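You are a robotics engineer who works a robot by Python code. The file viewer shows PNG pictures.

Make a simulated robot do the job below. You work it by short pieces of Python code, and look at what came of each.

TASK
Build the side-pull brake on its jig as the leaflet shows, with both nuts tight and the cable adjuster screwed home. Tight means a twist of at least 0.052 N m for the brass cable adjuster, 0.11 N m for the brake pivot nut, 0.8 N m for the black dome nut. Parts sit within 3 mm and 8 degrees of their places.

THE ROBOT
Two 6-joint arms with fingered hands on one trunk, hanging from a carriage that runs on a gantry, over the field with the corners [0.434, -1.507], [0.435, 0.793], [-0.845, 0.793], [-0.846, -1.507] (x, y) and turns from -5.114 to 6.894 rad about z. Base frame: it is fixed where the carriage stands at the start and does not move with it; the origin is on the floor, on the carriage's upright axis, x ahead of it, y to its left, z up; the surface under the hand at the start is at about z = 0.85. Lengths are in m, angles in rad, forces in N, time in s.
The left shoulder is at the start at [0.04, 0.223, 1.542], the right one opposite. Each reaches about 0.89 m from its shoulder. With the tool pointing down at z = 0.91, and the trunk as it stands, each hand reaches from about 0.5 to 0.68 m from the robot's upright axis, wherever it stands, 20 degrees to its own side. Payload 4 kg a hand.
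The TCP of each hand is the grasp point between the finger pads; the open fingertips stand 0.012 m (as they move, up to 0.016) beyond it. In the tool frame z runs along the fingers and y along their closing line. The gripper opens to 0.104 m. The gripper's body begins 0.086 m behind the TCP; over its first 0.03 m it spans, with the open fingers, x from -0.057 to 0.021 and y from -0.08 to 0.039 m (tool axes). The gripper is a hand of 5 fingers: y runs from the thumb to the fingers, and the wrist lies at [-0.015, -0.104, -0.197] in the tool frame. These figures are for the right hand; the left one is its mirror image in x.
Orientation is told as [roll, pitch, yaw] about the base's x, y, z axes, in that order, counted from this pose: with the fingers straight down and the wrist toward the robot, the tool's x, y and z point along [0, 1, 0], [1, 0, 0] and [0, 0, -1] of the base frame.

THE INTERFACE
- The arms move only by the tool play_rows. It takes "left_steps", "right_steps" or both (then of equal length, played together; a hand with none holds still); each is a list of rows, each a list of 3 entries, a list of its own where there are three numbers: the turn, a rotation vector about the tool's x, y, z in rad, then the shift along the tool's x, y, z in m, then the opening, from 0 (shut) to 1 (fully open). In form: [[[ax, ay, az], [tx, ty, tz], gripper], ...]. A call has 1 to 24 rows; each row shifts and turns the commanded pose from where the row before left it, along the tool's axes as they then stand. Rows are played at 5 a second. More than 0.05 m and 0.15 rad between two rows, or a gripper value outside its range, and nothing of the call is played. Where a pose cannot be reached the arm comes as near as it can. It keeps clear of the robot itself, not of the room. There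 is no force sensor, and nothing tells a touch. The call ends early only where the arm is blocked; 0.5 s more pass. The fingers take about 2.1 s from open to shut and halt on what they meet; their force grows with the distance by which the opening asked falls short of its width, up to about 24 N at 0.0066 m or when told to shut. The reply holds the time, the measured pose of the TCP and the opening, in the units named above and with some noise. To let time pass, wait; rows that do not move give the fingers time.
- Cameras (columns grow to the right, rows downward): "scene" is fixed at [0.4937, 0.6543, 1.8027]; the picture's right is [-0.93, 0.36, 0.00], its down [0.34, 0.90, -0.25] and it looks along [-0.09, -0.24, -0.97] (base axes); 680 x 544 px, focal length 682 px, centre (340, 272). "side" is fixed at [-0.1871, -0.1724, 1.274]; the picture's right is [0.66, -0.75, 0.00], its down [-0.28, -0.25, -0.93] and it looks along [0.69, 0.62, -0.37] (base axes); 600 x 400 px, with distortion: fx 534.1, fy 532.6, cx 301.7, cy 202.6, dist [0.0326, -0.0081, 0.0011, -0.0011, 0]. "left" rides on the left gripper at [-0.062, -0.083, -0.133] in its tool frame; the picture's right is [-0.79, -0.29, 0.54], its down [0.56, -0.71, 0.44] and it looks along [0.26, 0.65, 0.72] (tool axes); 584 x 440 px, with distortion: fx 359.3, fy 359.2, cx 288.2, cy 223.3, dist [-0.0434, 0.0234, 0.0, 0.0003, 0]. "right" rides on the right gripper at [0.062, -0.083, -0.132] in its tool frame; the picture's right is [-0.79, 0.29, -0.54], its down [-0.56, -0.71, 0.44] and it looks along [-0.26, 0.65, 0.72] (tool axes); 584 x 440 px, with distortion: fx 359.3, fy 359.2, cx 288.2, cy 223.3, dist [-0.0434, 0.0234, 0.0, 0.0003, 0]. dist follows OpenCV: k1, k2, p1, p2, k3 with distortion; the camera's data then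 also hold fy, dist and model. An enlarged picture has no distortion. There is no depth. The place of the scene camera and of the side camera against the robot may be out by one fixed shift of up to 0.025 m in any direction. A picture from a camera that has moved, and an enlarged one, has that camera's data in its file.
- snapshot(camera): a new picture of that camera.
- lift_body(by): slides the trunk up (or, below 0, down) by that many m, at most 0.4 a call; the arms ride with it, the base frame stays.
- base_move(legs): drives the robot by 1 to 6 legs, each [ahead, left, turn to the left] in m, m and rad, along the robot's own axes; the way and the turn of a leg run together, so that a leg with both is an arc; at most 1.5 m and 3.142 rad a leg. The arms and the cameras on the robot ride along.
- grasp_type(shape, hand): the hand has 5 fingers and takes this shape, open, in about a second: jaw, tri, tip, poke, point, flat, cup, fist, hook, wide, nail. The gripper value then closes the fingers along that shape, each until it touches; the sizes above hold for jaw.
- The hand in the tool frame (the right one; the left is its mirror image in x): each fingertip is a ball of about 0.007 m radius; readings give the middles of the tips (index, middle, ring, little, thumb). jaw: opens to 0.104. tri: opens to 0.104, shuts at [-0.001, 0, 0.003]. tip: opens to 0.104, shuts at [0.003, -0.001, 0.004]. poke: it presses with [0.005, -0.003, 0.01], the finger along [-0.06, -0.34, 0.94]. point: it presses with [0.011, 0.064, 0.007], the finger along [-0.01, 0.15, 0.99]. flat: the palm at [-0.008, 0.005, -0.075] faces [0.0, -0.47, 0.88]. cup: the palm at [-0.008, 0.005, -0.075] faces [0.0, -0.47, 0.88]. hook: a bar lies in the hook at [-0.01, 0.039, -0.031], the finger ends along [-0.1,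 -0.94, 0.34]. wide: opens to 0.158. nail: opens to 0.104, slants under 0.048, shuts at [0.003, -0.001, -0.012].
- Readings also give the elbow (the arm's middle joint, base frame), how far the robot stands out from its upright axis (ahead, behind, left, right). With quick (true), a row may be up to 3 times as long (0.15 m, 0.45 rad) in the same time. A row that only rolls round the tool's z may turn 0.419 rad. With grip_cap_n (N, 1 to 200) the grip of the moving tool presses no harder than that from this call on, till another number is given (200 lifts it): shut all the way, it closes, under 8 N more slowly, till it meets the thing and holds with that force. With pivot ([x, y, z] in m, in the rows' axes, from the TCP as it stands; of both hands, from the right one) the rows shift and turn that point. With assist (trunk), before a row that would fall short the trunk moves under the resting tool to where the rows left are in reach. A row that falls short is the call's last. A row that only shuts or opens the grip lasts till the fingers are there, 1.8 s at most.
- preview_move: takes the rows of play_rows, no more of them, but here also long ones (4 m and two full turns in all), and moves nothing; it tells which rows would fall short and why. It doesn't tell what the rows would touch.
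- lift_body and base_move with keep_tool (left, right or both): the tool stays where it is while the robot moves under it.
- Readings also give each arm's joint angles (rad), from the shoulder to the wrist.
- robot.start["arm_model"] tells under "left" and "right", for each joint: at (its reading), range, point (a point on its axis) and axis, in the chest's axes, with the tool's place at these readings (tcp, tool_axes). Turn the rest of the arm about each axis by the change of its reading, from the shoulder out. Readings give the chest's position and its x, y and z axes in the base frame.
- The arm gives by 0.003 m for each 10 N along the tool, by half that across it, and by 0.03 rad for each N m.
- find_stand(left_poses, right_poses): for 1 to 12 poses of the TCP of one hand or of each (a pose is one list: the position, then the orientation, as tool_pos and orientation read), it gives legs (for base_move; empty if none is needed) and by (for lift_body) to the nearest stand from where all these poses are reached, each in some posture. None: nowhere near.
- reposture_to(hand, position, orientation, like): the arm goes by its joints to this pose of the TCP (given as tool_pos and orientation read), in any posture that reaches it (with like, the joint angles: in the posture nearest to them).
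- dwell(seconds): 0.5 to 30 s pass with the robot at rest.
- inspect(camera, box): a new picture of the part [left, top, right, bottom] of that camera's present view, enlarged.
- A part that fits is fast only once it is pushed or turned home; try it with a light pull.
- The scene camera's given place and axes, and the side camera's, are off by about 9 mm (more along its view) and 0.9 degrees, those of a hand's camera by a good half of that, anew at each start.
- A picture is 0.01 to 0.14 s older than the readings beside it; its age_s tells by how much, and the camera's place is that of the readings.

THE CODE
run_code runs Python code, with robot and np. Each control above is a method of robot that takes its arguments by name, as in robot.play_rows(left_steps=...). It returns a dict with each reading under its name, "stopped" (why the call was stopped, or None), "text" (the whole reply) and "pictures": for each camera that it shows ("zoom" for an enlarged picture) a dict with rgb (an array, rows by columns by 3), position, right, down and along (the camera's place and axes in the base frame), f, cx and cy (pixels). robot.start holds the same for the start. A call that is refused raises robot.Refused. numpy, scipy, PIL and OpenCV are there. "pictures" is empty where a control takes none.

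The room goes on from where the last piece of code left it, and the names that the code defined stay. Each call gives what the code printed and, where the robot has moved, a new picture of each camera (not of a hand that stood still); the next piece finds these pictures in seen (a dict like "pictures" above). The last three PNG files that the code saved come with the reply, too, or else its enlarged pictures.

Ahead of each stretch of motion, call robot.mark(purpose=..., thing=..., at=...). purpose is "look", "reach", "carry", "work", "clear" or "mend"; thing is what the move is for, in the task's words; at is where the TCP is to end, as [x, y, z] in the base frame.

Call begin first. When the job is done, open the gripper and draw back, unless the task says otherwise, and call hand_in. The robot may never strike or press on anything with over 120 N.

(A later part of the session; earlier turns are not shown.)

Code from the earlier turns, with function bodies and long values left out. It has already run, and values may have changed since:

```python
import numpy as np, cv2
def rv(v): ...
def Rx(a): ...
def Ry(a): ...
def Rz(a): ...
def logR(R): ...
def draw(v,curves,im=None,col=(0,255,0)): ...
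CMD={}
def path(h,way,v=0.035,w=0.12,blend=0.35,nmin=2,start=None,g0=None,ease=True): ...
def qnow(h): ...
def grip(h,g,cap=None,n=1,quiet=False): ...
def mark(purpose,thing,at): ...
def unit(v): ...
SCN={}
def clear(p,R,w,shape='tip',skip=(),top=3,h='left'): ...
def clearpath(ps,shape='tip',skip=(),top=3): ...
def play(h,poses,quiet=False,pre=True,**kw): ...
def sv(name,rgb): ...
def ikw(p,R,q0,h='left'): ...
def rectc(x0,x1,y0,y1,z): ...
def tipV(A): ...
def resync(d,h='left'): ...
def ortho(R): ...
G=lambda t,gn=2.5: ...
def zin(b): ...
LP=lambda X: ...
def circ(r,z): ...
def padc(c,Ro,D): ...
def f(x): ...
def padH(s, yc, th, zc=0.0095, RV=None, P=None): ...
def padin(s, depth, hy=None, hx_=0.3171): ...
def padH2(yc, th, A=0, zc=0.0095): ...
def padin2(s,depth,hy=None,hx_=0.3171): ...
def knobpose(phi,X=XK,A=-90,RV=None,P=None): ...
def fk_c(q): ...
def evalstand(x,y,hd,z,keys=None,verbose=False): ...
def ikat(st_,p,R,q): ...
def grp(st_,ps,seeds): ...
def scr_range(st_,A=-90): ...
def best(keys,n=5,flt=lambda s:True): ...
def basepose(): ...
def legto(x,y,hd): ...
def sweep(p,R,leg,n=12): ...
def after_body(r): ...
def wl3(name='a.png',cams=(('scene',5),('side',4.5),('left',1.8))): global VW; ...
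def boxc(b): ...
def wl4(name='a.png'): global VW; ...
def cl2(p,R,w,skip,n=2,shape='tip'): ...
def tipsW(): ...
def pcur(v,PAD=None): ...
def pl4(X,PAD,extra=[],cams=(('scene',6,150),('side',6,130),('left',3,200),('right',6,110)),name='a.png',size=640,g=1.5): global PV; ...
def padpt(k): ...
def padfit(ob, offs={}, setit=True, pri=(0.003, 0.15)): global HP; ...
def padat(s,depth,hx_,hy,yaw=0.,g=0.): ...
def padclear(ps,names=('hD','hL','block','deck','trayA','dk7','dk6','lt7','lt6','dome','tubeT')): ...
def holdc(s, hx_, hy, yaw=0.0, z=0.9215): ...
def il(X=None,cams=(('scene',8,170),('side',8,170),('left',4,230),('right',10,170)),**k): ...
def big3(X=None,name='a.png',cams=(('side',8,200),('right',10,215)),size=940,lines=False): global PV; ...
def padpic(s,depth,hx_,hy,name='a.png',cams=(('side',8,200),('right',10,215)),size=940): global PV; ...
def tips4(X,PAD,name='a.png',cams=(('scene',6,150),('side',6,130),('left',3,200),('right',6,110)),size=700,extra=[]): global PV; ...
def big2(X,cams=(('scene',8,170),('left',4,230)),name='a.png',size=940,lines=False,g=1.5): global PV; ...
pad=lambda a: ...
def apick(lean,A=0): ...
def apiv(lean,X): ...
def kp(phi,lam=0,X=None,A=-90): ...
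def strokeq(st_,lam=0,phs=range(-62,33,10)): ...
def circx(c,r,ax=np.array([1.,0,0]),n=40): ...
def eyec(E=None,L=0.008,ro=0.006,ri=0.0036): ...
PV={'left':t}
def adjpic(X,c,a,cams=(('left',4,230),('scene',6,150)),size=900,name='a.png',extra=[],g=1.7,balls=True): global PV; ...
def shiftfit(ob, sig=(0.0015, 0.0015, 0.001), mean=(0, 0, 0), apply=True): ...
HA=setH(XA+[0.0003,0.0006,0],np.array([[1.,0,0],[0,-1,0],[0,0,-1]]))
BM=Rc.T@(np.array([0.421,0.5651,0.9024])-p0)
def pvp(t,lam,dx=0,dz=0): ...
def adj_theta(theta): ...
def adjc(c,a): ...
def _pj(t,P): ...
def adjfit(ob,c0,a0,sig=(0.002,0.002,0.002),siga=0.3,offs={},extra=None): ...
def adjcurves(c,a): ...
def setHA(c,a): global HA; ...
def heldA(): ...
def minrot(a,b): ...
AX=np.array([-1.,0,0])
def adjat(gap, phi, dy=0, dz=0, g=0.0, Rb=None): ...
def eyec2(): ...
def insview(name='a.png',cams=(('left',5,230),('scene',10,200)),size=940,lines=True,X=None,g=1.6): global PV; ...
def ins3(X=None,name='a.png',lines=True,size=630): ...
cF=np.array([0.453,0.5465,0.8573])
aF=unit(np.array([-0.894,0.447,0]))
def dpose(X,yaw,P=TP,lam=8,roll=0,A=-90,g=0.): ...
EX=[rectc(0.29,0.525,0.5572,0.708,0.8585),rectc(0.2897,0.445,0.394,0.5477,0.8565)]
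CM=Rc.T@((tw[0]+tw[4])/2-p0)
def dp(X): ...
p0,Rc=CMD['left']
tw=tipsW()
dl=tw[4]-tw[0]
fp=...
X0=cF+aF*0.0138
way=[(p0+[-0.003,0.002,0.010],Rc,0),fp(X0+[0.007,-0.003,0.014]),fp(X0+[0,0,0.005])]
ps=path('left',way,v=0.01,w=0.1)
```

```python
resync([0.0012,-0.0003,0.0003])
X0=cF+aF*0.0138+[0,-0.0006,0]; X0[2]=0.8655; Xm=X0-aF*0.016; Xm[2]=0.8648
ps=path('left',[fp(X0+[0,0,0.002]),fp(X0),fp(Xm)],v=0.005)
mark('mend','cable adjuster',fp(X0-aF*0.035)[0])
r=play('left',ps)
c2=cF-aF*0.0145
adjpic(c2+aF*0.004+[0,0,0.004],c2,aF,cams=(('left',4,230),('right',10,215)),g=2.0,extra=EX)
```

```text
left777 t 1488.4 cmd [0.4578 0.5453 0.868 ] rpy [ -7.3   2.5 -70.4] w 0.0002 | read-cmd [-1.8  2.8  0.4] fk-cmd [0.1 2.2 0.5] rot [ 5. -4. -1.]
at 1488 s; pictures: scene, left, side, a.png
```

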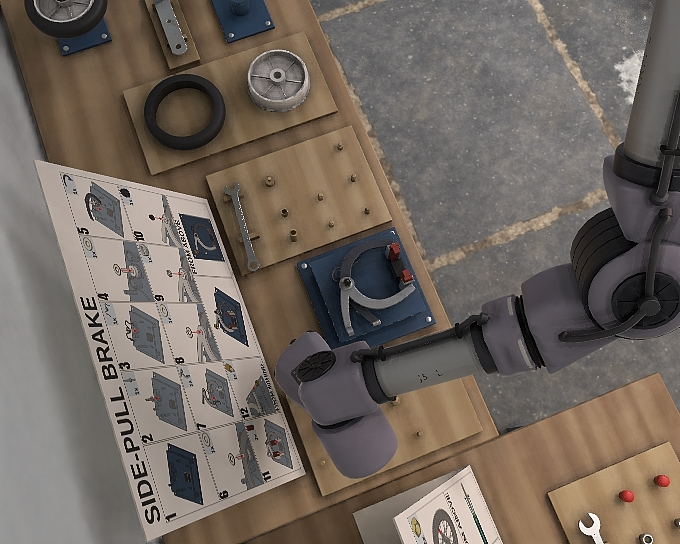

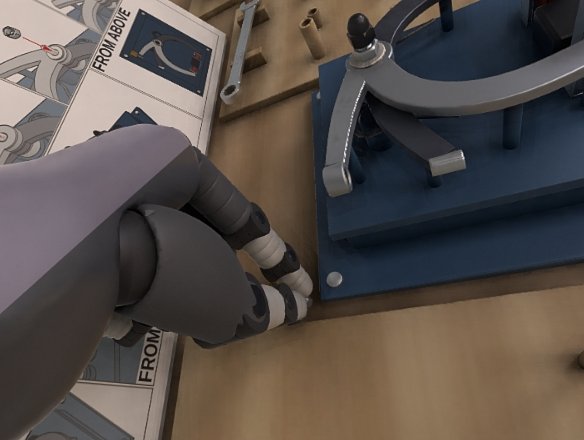

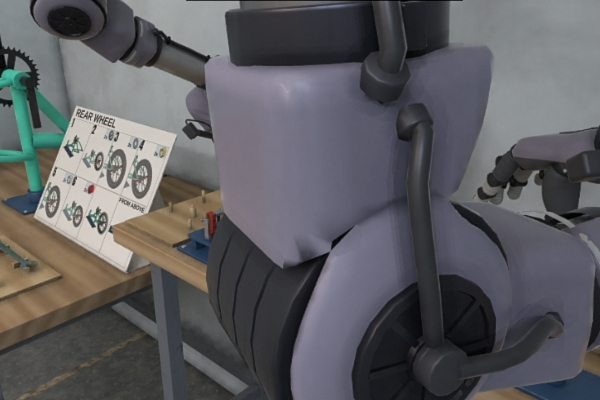

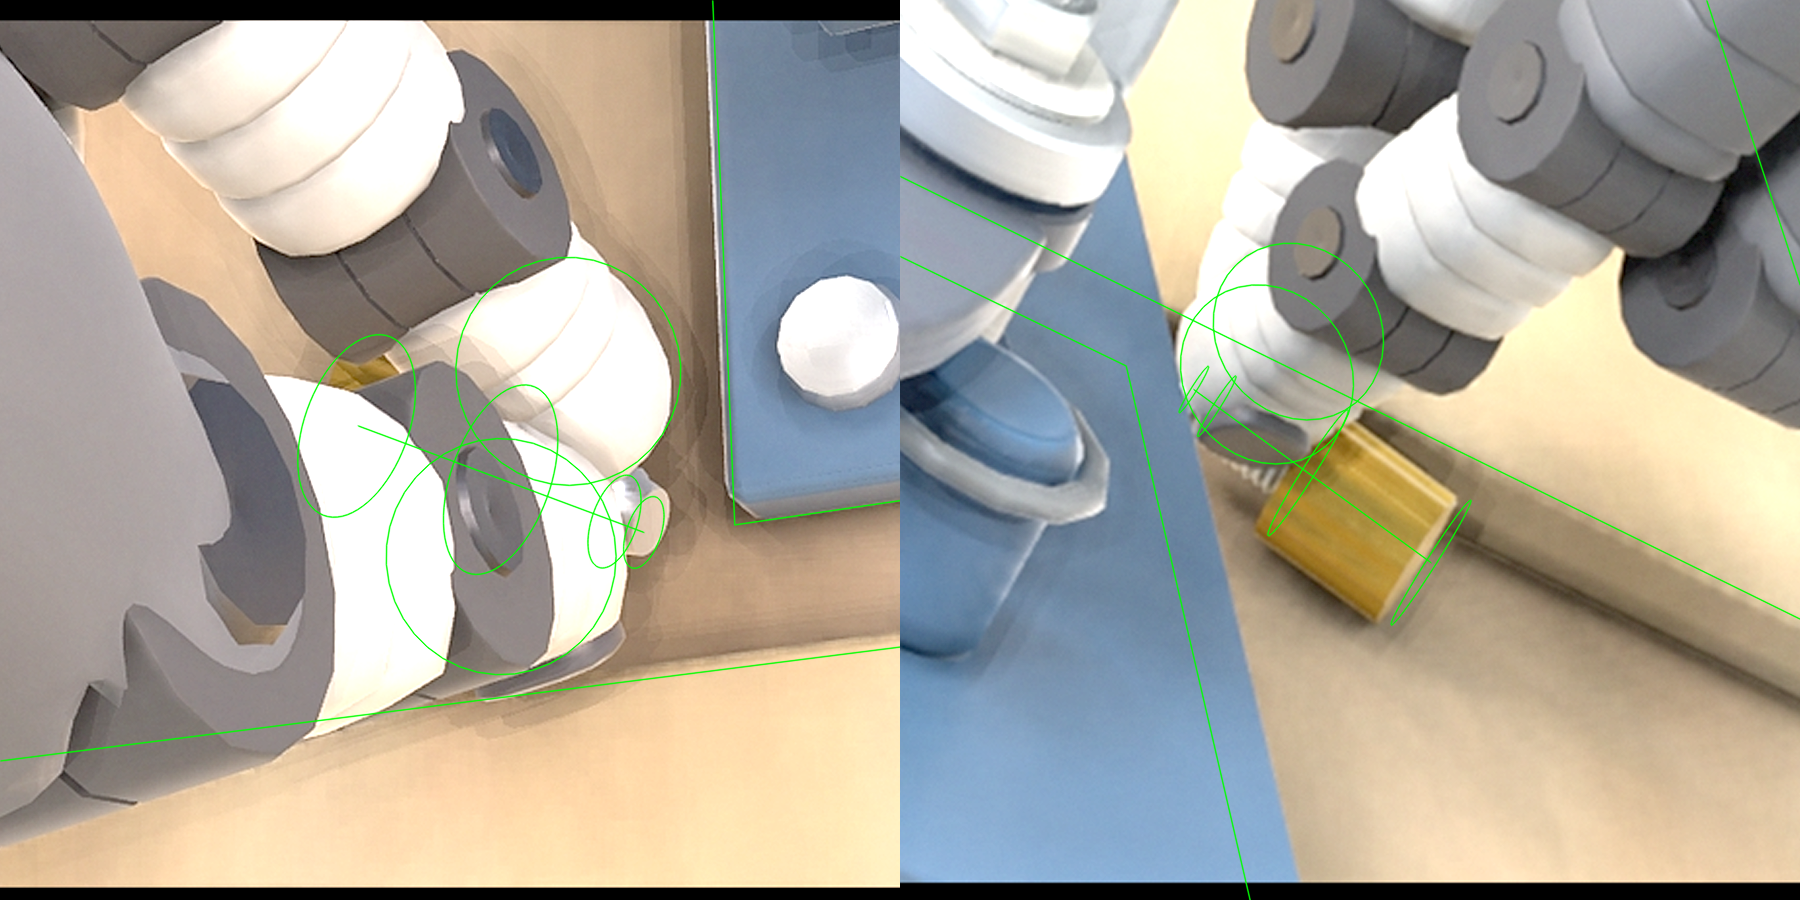

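```python
Xe=Xm+np.array([0.0145,-0.0105,-0.0003])
ps=path('left',[fp(Xe)],v=0.005)
ps+=path('left',[fp(Xe+[-0.001,0.0005,0.008])],v=0.005,start=ps[-1][:2],g0=0) if False else [fp(Xe+[-0.001,0.0005,0.002]),fp(Xe+[-0.001,0.0005,0.007])]
r=play('left',ps)
c2=np.array([0.479,0.5293,0.8573])
adjpic(c2+aF*0.004+[0,0,0.004],c2,aF,cams=(('left',4,230),('right',10,215)),g=2.0,extra=EX,balls=False)
```

```text
left778 t 1490.5 cmd [0.4713 0.5353 0.8747] rpy [ -7.3   2.4 -70.4] w 0.0002 | read-cmd [-1.6  1.8  0.8] fk-cmd [-0.9  2.4 -0.2] rot [ 4. -6. -0.]
at 1491 s; pictures: scene, left, side, a.png
```

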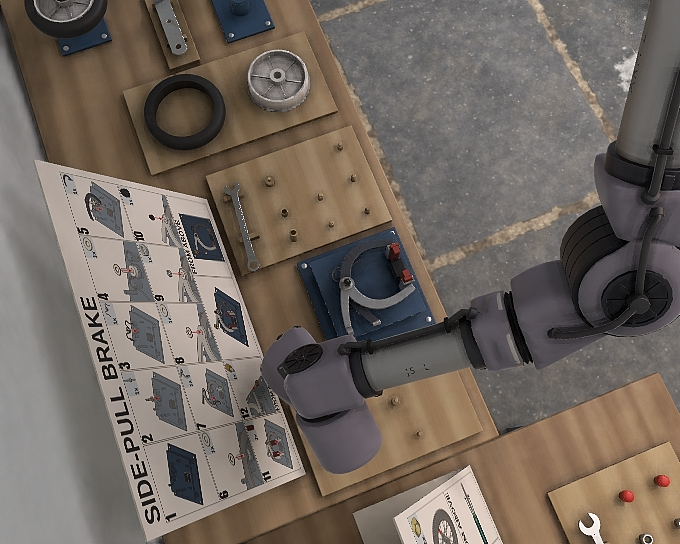

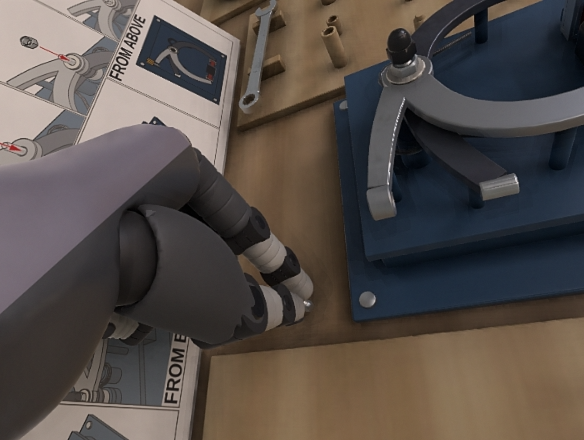

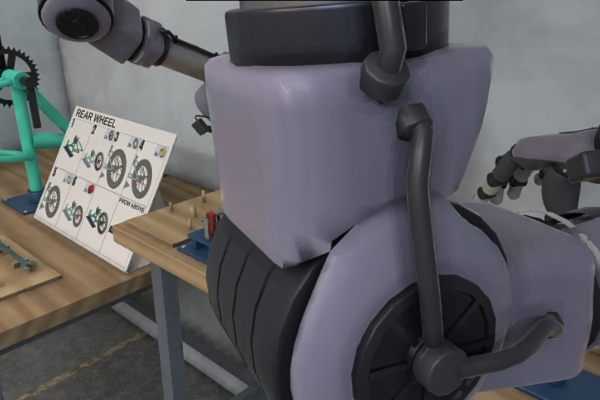

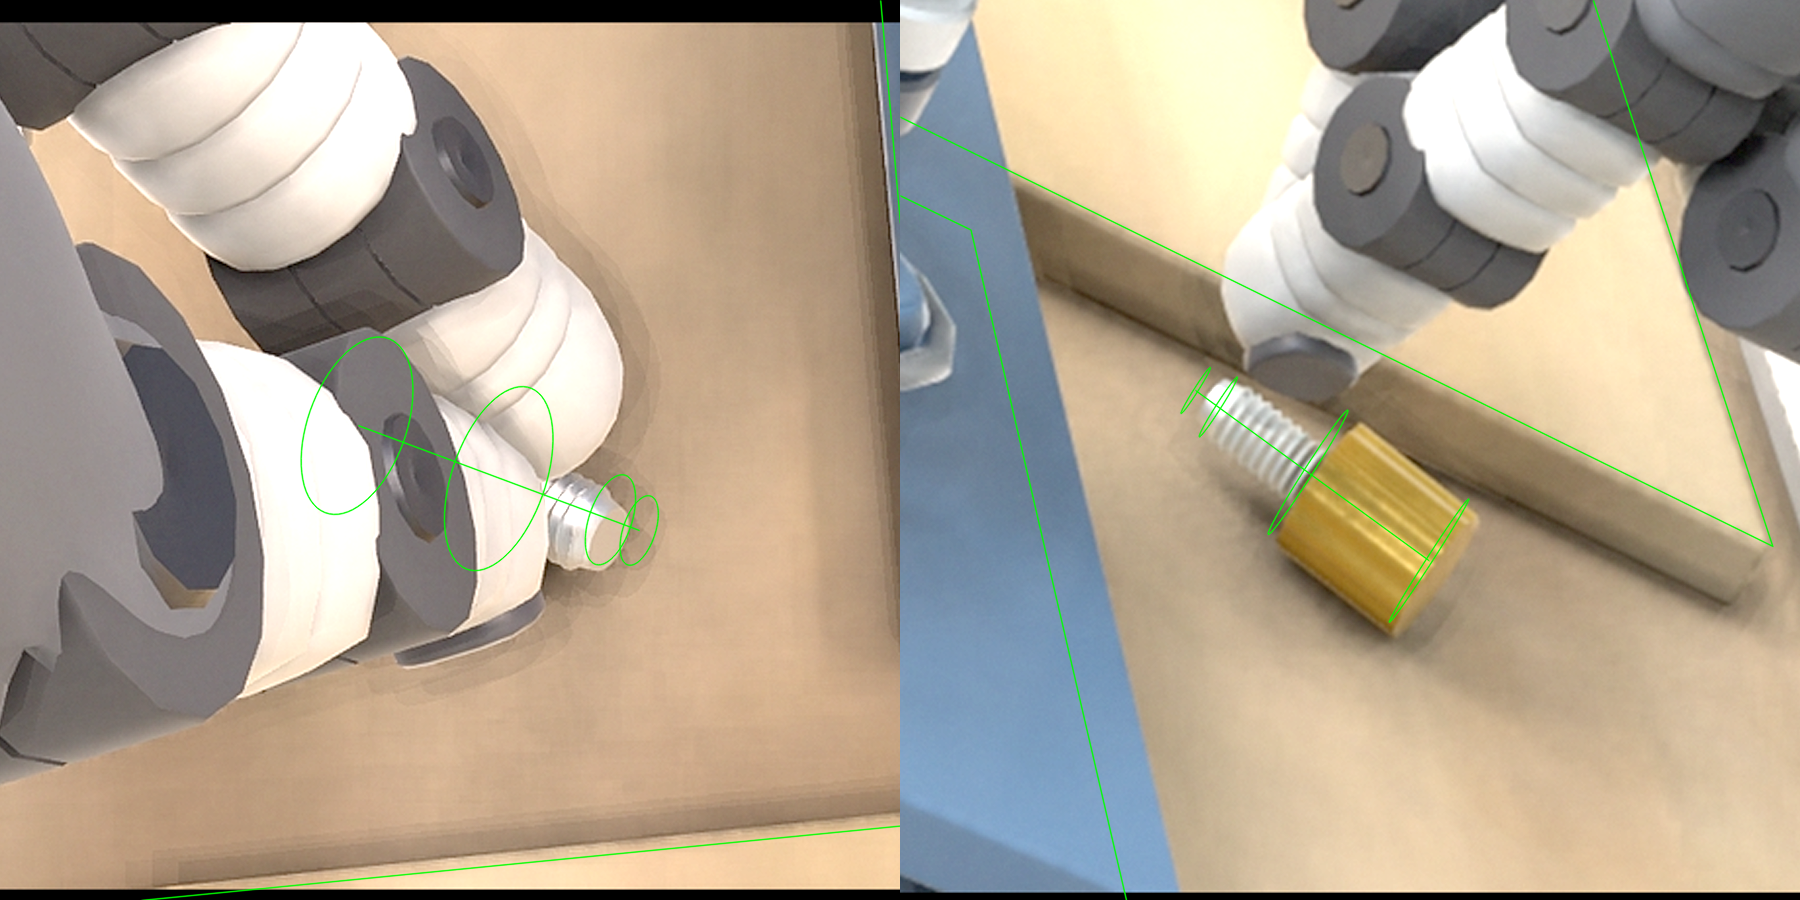

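```python
ob={'right':{'rear':[(577,517),(563,562),(530,610),(497,636)],'k':[(470,431),(520,470),(565,503),(385,547),(430,583),(485,628)],'front':[(455,425),(376,540)],'s':[(340,380),(380,410),(415,439),(312,440),(350,472),(383,497)],'tip':[(322,381),(301,412)]},
    'left':{'tip':[(627,520),(614,558),(587,550)],'s':[(580,476),(555,563)]}}
c2,a2=adjfit(ob,c2+[0.001,-0.001,0],unit(np.array([-0.81,0.58,0])),sig=(0.004,0.004,0.0003),offs={'left':1.0,'right':0.25},extra=lambda c,a:[a[2]/0.01])
yw=np.degrees(np.arctan2(-a2[1],-a2[0])); print('yaw',yw)
for lam in (0,4,8):
    p,R,g=dpose([c2[0],c2[1],0.857],yw,P=BM,roll=3.5,A=-87,lam=lam); print(lam,[c for c in clear(p,R,0.016,'tip',top=9) if c[2]!='table'][:4],ikw(p,R,qnow('left')))
```

```text
res [-0.   0.1  0.2 -0.  -0.1 -0.1  0.1 -0.1 -0.1 -0.   0.1  0.1  0.1 -0.2 -0.3 -0.  -0.  -0.1  0.  -0.  -0.1 -0.1 -0.1 -0.2 -0.2] c [0.4799 0.5278 0.8573] a [-0.83   0.557 -0.009] shift [-0.1 -0.5 -0. ] [-0.4  0.1 -0.   0. ]
yaw -33.88381069868992
0 [(4.4, 'thumb', 'trayB'), (19.7, 'index', 'base'), (28.9, 'index', 'deck'), (30.2, 'little', 'leaflet')] [ 0.1684  0.642   0.8313  1.3633 -1.4575 -2.064 ]
4 [(4.7, 'thumb', 'trayB'), (19.8, 'index', 'base'), (25.6, 'little', 'leaflet'), (30.8, 'index', 'deck')] [ 0.2284  0.6175  0.7704  1.277  -1.4983 -2.0342]
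8 [(5.0, 'thumb', 'trayB'), (19.8, 'index', 'base'), (21.1, 'little', 'leaflet'), (24.2, 'wrist', 'leaflet')] [ 0.3033  0.5904  0.6794  1.1845 -1.5326 -2.0227]
at 1491 s; pictures: none, as the robot has not moved
```

```python
def gp(z,dx=0,dy=0,g=0.15): 
    X=np.array([c2[0]+dx,c2[1]+dy,z])-a2*[1,1,0]*0.0005; return dpose(X,yw,P=BM,roll=3.5,A=-86,lam=4,g=g)
p0,Rc=CMD['left']; e=gp(0.8745,g=0.14); mid=ortho(Rc@rv(0.5*logR(Rc.T@e[1])))
way=[((p0+e[0])/2+[0,0,0.003],mid,0.07),e,gp(0.8615)]
ps=path('left',way,v=0.005,w=0.09); print(len(ps))
mark('mend','cable adjuster',gp(0.857)[0])
r=play('left',ps,grip_cap_n=200)
adjpic(c2+a2*0.003+[0,0,0.003],c2,a2,cams=(('left',4,230),('right',10,215)),g=2.0,extra=EX); print(tipsW()[[0,4]])
```

```text
12
left779 t 1494.3 cmd [0.483  0.5264 0.8646] rpy [  -5.2   -1.7 -103.1] w 0.0143 | read-cmd [-2.2  1.9  1.3] fk-cmd [-0.7  2.1  0.3] rot [ 3.  3. -0.] 
[[0.4732 0.5142 0.8606]
 [0.4857 0.541  0.8604]]
at 1494 s; pictures: scene, left, side, a.png
```

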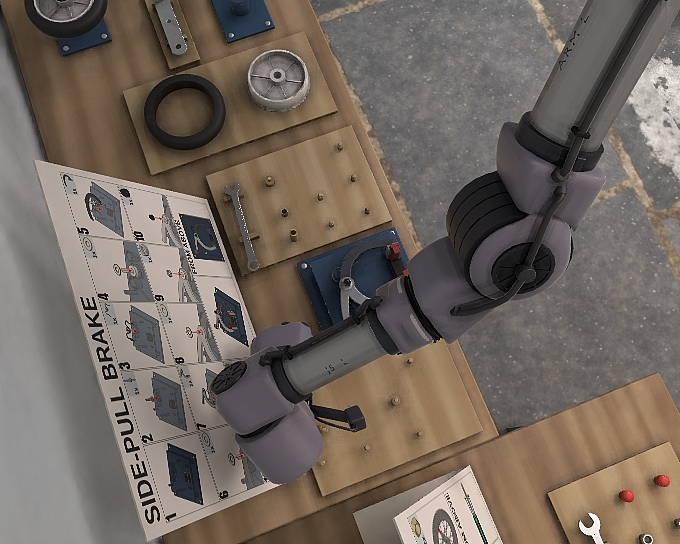

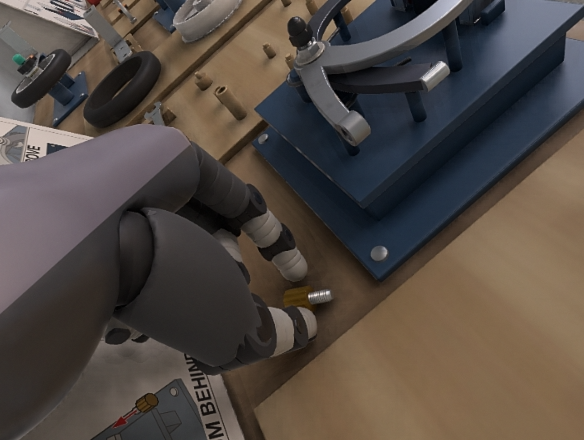

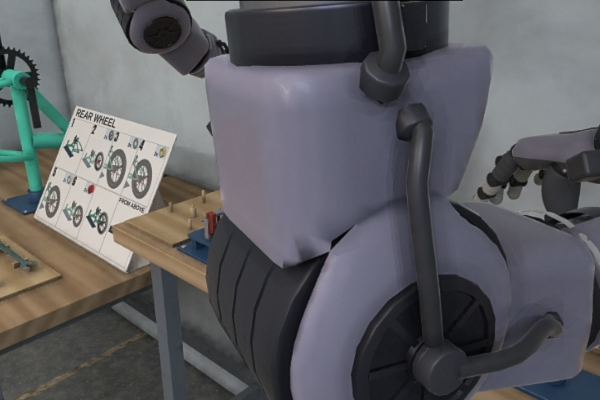

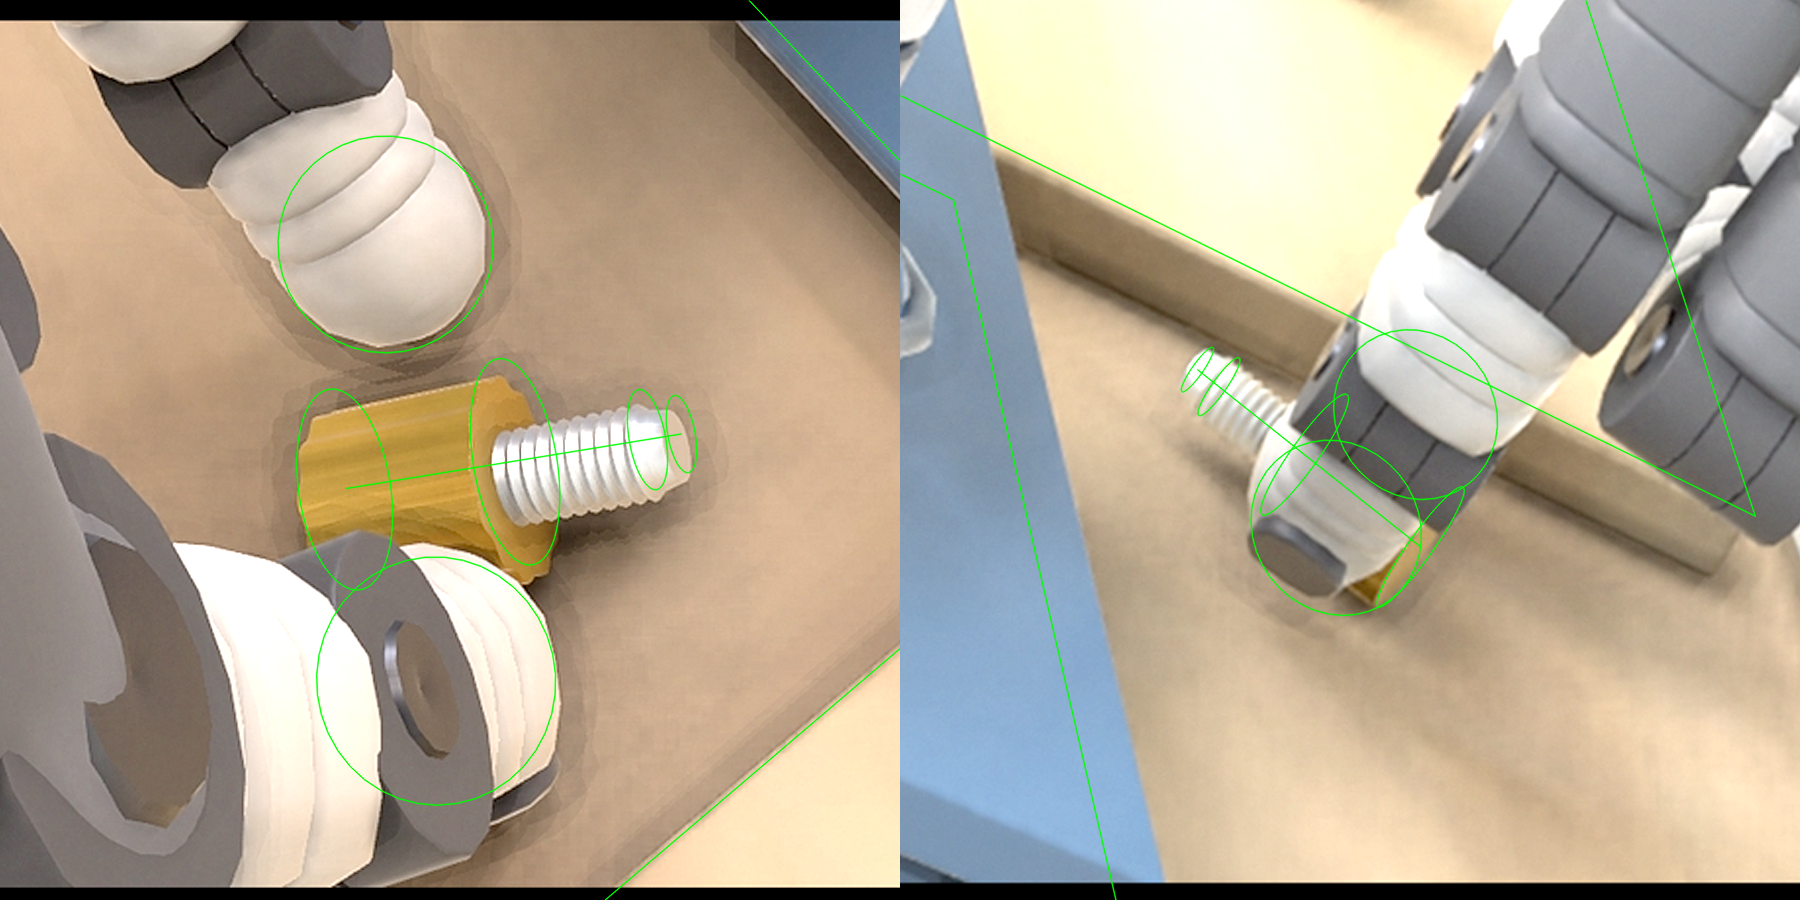

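```python
resync([-0.0007,-0.0003,0.0008])
ps=[gp(0.8595),gp(0.8575),gp(0.856),gp(0.8553)]
r=play('left',ps)
adjpic(c2+a2*0.003+[0,0,0.003],c2,a2,cams=(('left',4,230),('right',10,215)),g=2.0,extra=EX); print(tipsW()[[0,4]])
```

```text
left780 t 1495.7 cmd [0.483  0.5264 0.8584] rpy [  -5.2   -1.3 -103.1] w 0.0167 | read-cmd [1.3 3.5 2.8] fk-cmd [1.6 4.4 2.5] rot [10.  2.  1.] 
[[0.4732 0.5142 0.8544]
 [0.4857 0.5405 0.8559]]
at 1496 s; pictures: scene, left, side, a.png
```

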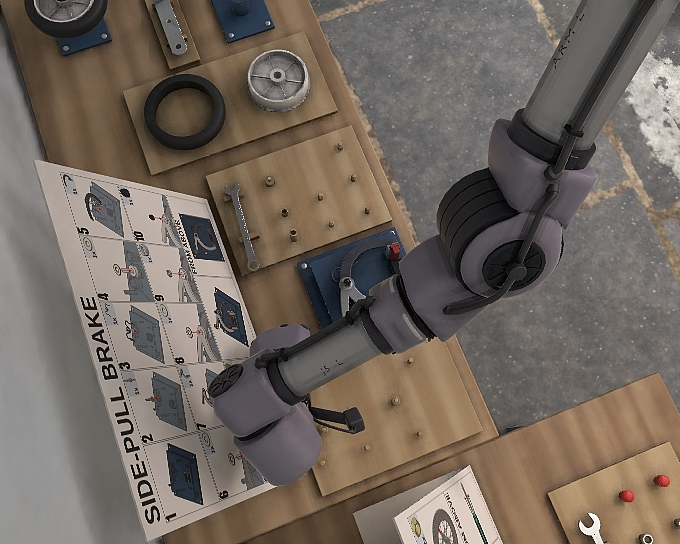

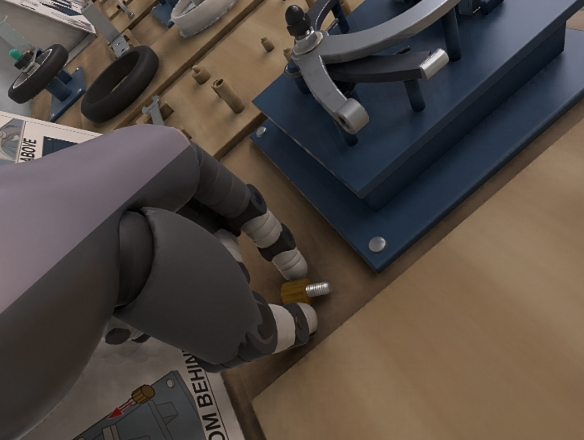

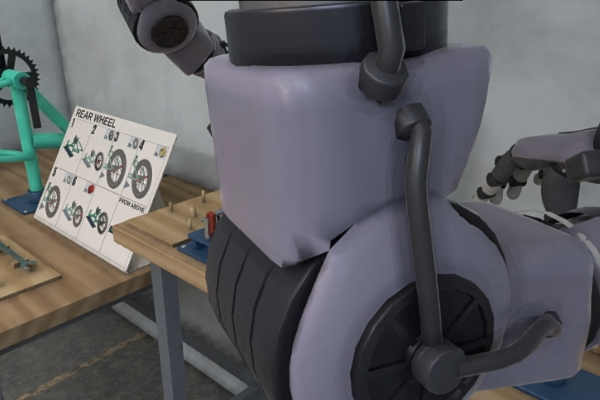

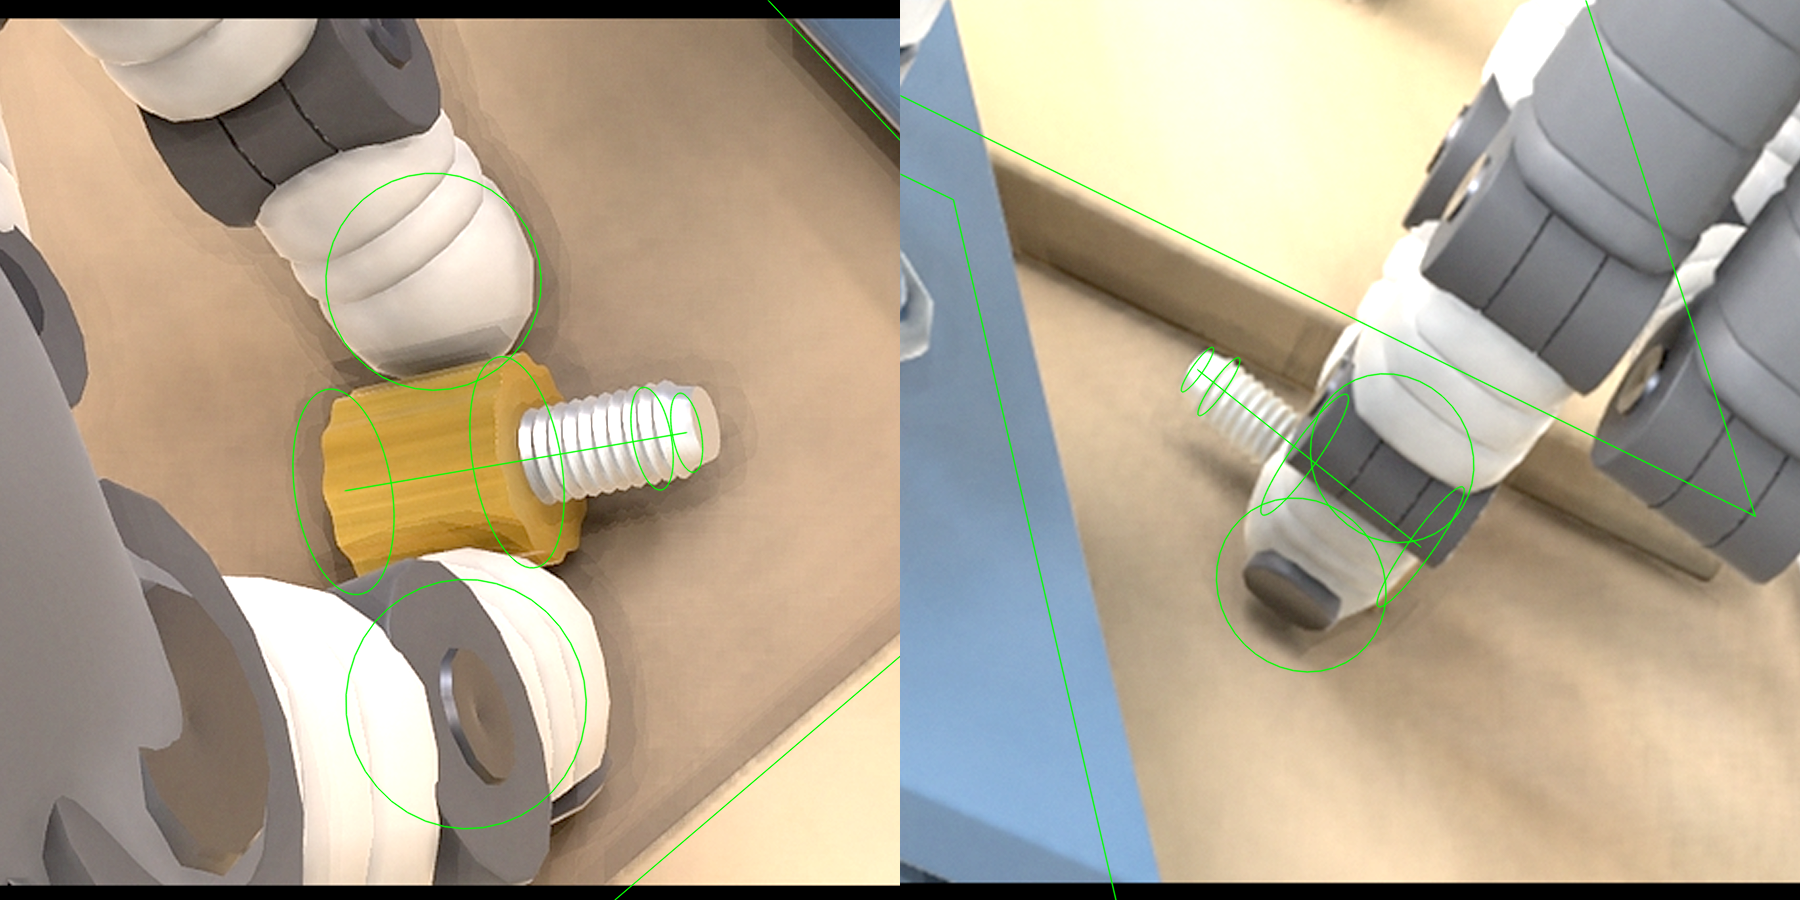

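```python
r=grip('left',0.0,cap=9)
p0,Rc=CMD['left']
r=play('left',[(p0+[0,0,0.002],Rc,0),(p0+[0,0,0.006],Rc,0),(p0+[-0.001,0,0.012],Rc,0),(p0+[-0.002,0,0.017],Rc,0)])
c3=c2+[-0.002,0,0.0145]
adjpic(c3+a2*0.003,c3,a2,cams=(('left',4,230),('right',10,215)),g=2.0); tw=tipsW(); print(tw[[0,4]])
```

```text
left781 t 1497.3 cmd [0.483  0.5264 0.8584] rpy [  -5.2   -1.2 -103.1] w 0.0118 | read-cmd [0.6 5.7 3.4] fk-cmd [0.6 5.1 2.1] rot [12.  1.  1.] 
left782 t 1498.6 cmd [0.481  0.5264 0.8754] rpy [  -5.2   -1.5 -103. ] w 0.0108 | read-cmd [-0.5  3.4 -1. ] fk-cmd [ 0.3  3.6 -0.5] rot [6. 3. 2.] 
[[0.4722 0.5185 0.8726]
 [0.483  0.537  0.8723]]
at 1499 s; pictures: scene, left, side, a.png
```

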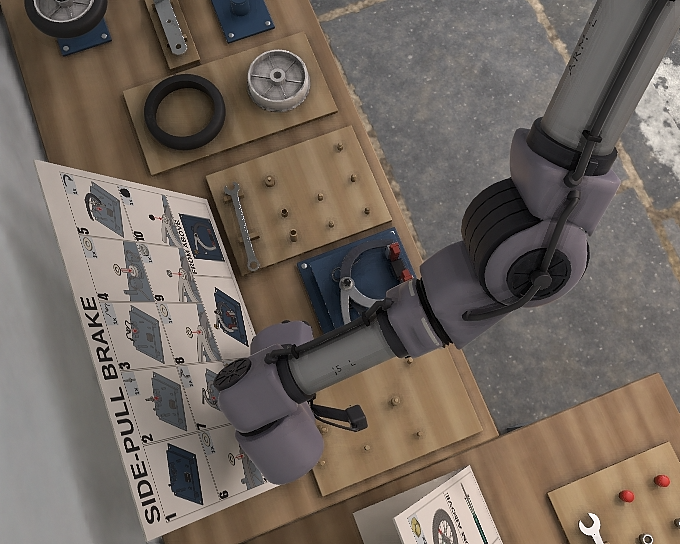

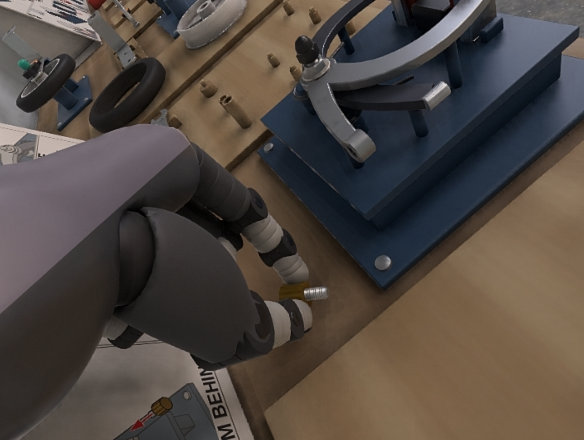

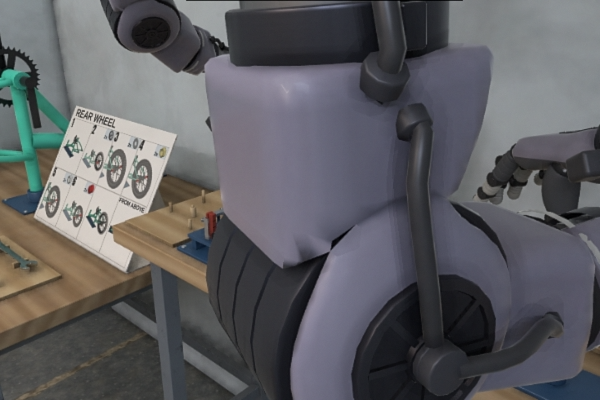

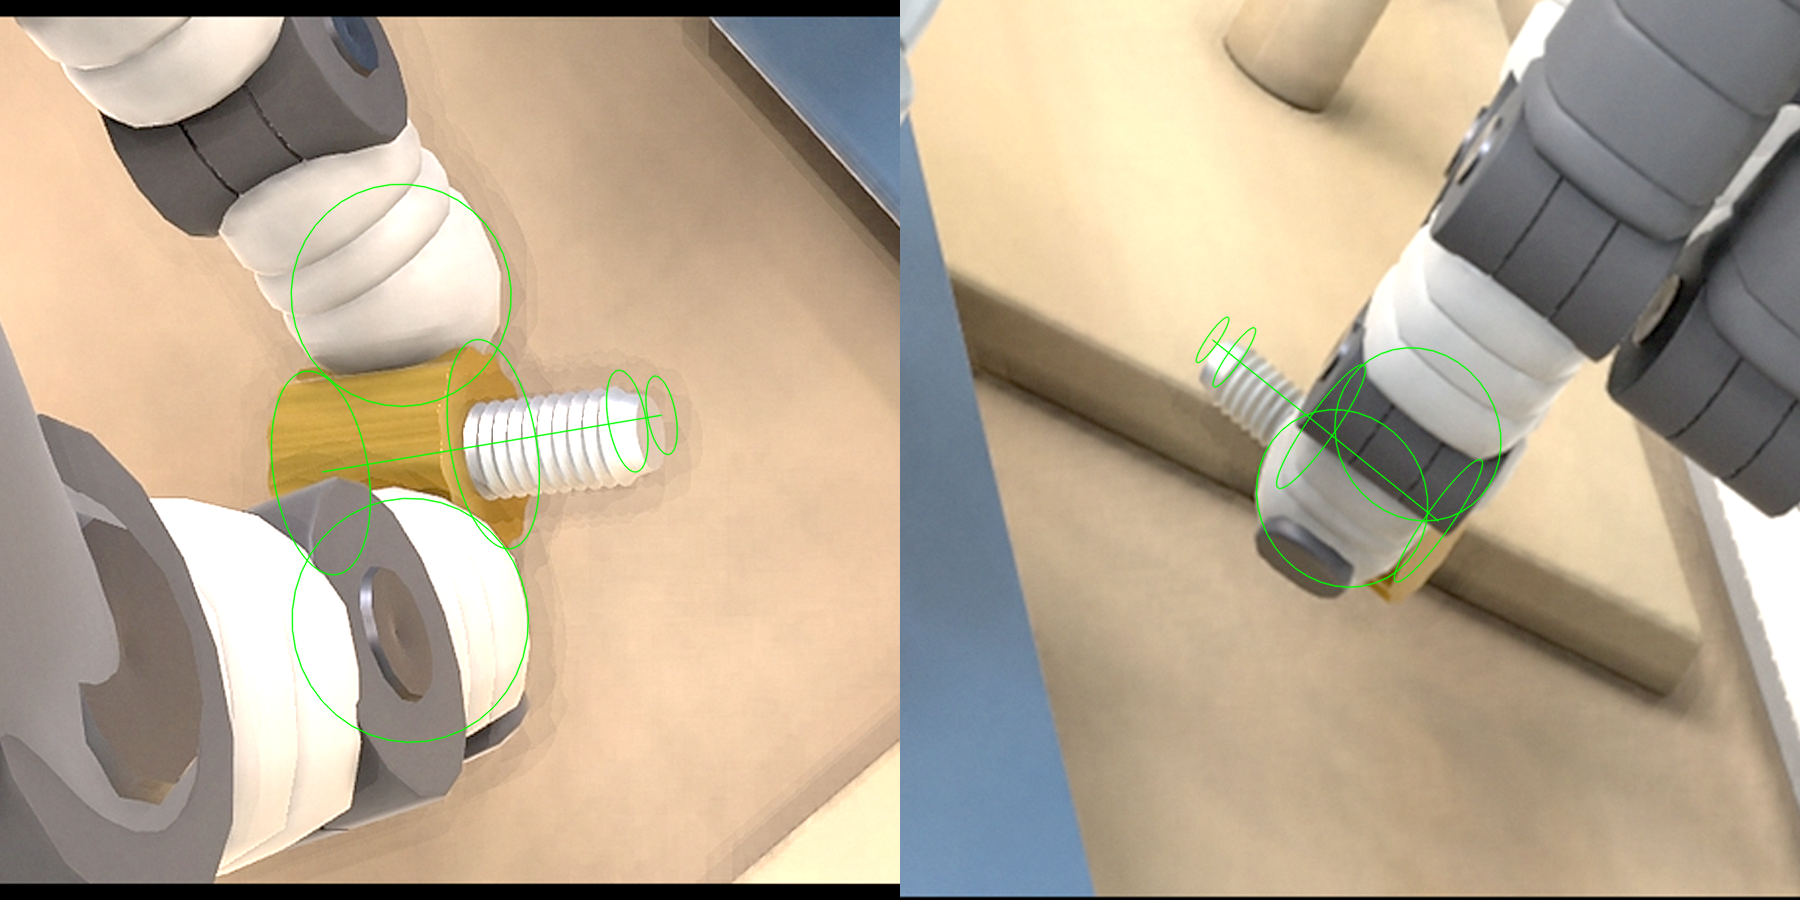

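```python
ob={'left':{'rear':[(268,432),(272,490),(280,388),(298,369)],'front':[(462,348),(487,355),(510,385),(527,520),(512,543),(440,410),(443,460),(455,500)],'s':[(478,400),(550,394),(612,388),(495,498),(570,492),(620,486)],'tip':[(650,395),(663,435),(658,470)],'root':[(463,425),(466,460)]},
'right':{'s':[(340,340),(372,368),(400,391),(312,397),(340,422),(368,445)],'tip':[(318,338),(300,372)],'rear':[(553,535),(530,575),(494,602)],'k':[(470,585)]}}
c3,a3=adjfit(ob,c3,a2,sig=(0.003,0.003,0.003),offs={'right':(-2,5)})
HAold=HA; setHA(c3,a3); p0,Rc=CMD['left']; print('in hand now',(HA[0]*1e3).round(1),HA[1].round(3),'before',(HAold[0]*1e3).round(1),HAold[1].round(3),'BM',BM*1e3)
print('pinch-c',((p0+Rc@BM-c3)*1e3).round(1))
sv('a.png',np.hstack([draw(G(PV[k],2.0),adjc(c3,a3)) for k in PV]))
```

```text
res [-0.  -0.2  0.   0.1  0.2 -0.3 -0.3  0.  -0.2  0.1 -0.  -0.2  0.1 -0.1 -0.2 -0.1  0.  -0.  -0.2 -0.4 -0.   0.2  0.1  0.1 -0.5 -0.5 -0.2 -0.2 -0.2  0.5  0.
 -0.6 -0.1  0.   0.2] c [0.4784 0.527  0.8709] a [-0.803  0.596 -0.015] shift [ 0.5 -0.8 -0.9] []
in hand now [-2.3 -0.2  4.7] [-0.913 -0.399  0.082] before [-2.9 -1.4  4.6] [-0.924 -0.349  0.152] BM [-2.653  -0.5768  3.2904]
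pinch-c [-0.1  0.5  1.4]
at 1499 s; pictures: a.png
```

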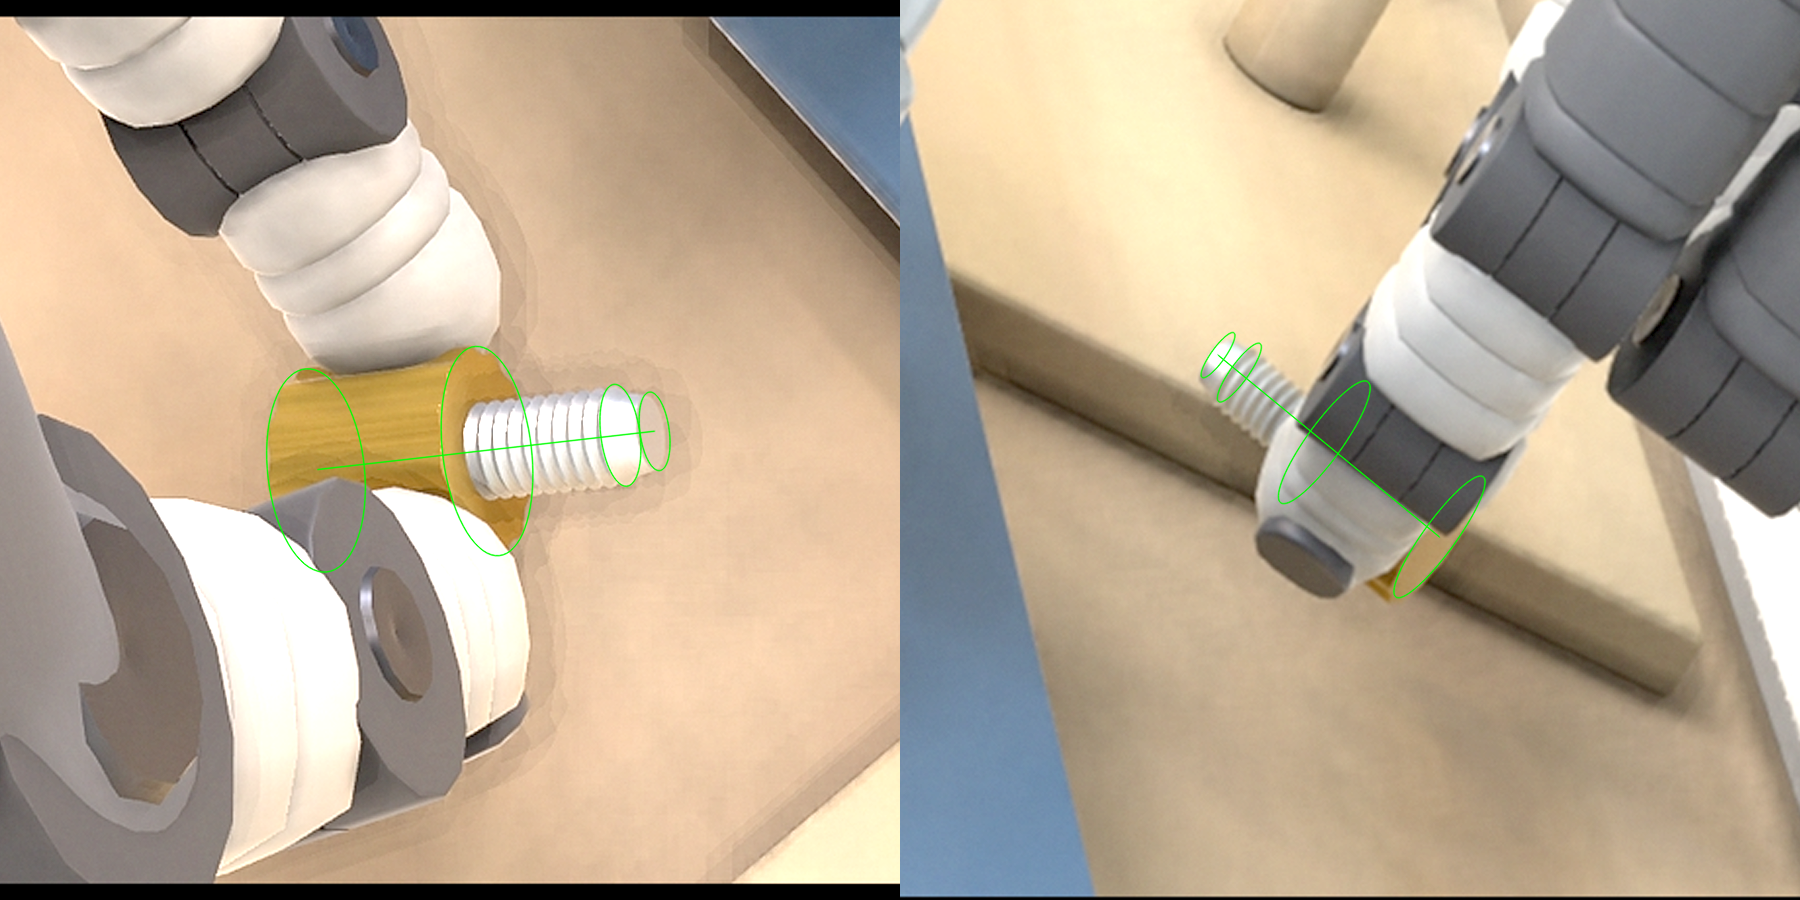

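```python
resync([0.0004,0.0012,-0.0008]); setHA(c3+[0.0004,0.0012,-0.0008]+np.array([0,0,0.0]),a3)
RA0=CMD['left'][1].copy()
def adjX(c,phi,g=0.):
    R=Rx(np.radians(-phi))@minrot(RA0@HA[1],AX)@RA0; return np.asarray(c)-R@HA[0],R,g
CT=np.array([0.466,0.5594,0.8646])
e=adjX(CT+[0,0,0.003],-15); p0,Rc=CMD['left']; mid=ortho(Rc@rv(0.55*logR(Rc.T@e[1])))
way=[((p0+e[0])/2+[0,0,0.006],mid,0),adjX(CT+[0,0,0.008],-15),e]
ps=path('left',way,v=0.008,w=0.09); print(len(ps),clearpath(ps,'tip',top=4))
print(clear(*adjX(CT+[0,0,-0.002],-15)[:2],0.01,'tip',top=4))
mark('mend','cable adjuster',adjX(CT,-15)[0])
r=play('left',ps)
c,a=heldA()
adjpic(c+a*0.003,c,a,cams=(('left',4,230),('right',10,215)),g=2.0,extra=EX); tw=tipsW(); print(tw[[0,4]],c)
```

```text
11 [(2.3, 'index', 'trayB', 10), (3.4, 'thumb', 'trayB', 10), (8.2, 'index', 'table', 10), (11.4, 'thumb', 'table', 10)]
[(-0.6, 'thumb', 'trayB'), (2.2, 'index', 'table'), (3.2, 'index', 'trayB'), (7.4, 'thumb', 'table')]
left783 t 1501.2 cmd [0.4686 0.5593 0.8721] rpy [  0.2  12.1 -66. ] w 0.0108 | read-cmd [-0.7  1.2 -0.2] fk-cmd [0.1 1.9 0.2] rot [ 3.  1. -1.] 
[[0.4661 0.5489 0.8665]
 [0.4637 0.5694 0.8717]] [0.466  0.5594 0.8676]
at 1501 s; pictures: scene, left, side, a.png
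```

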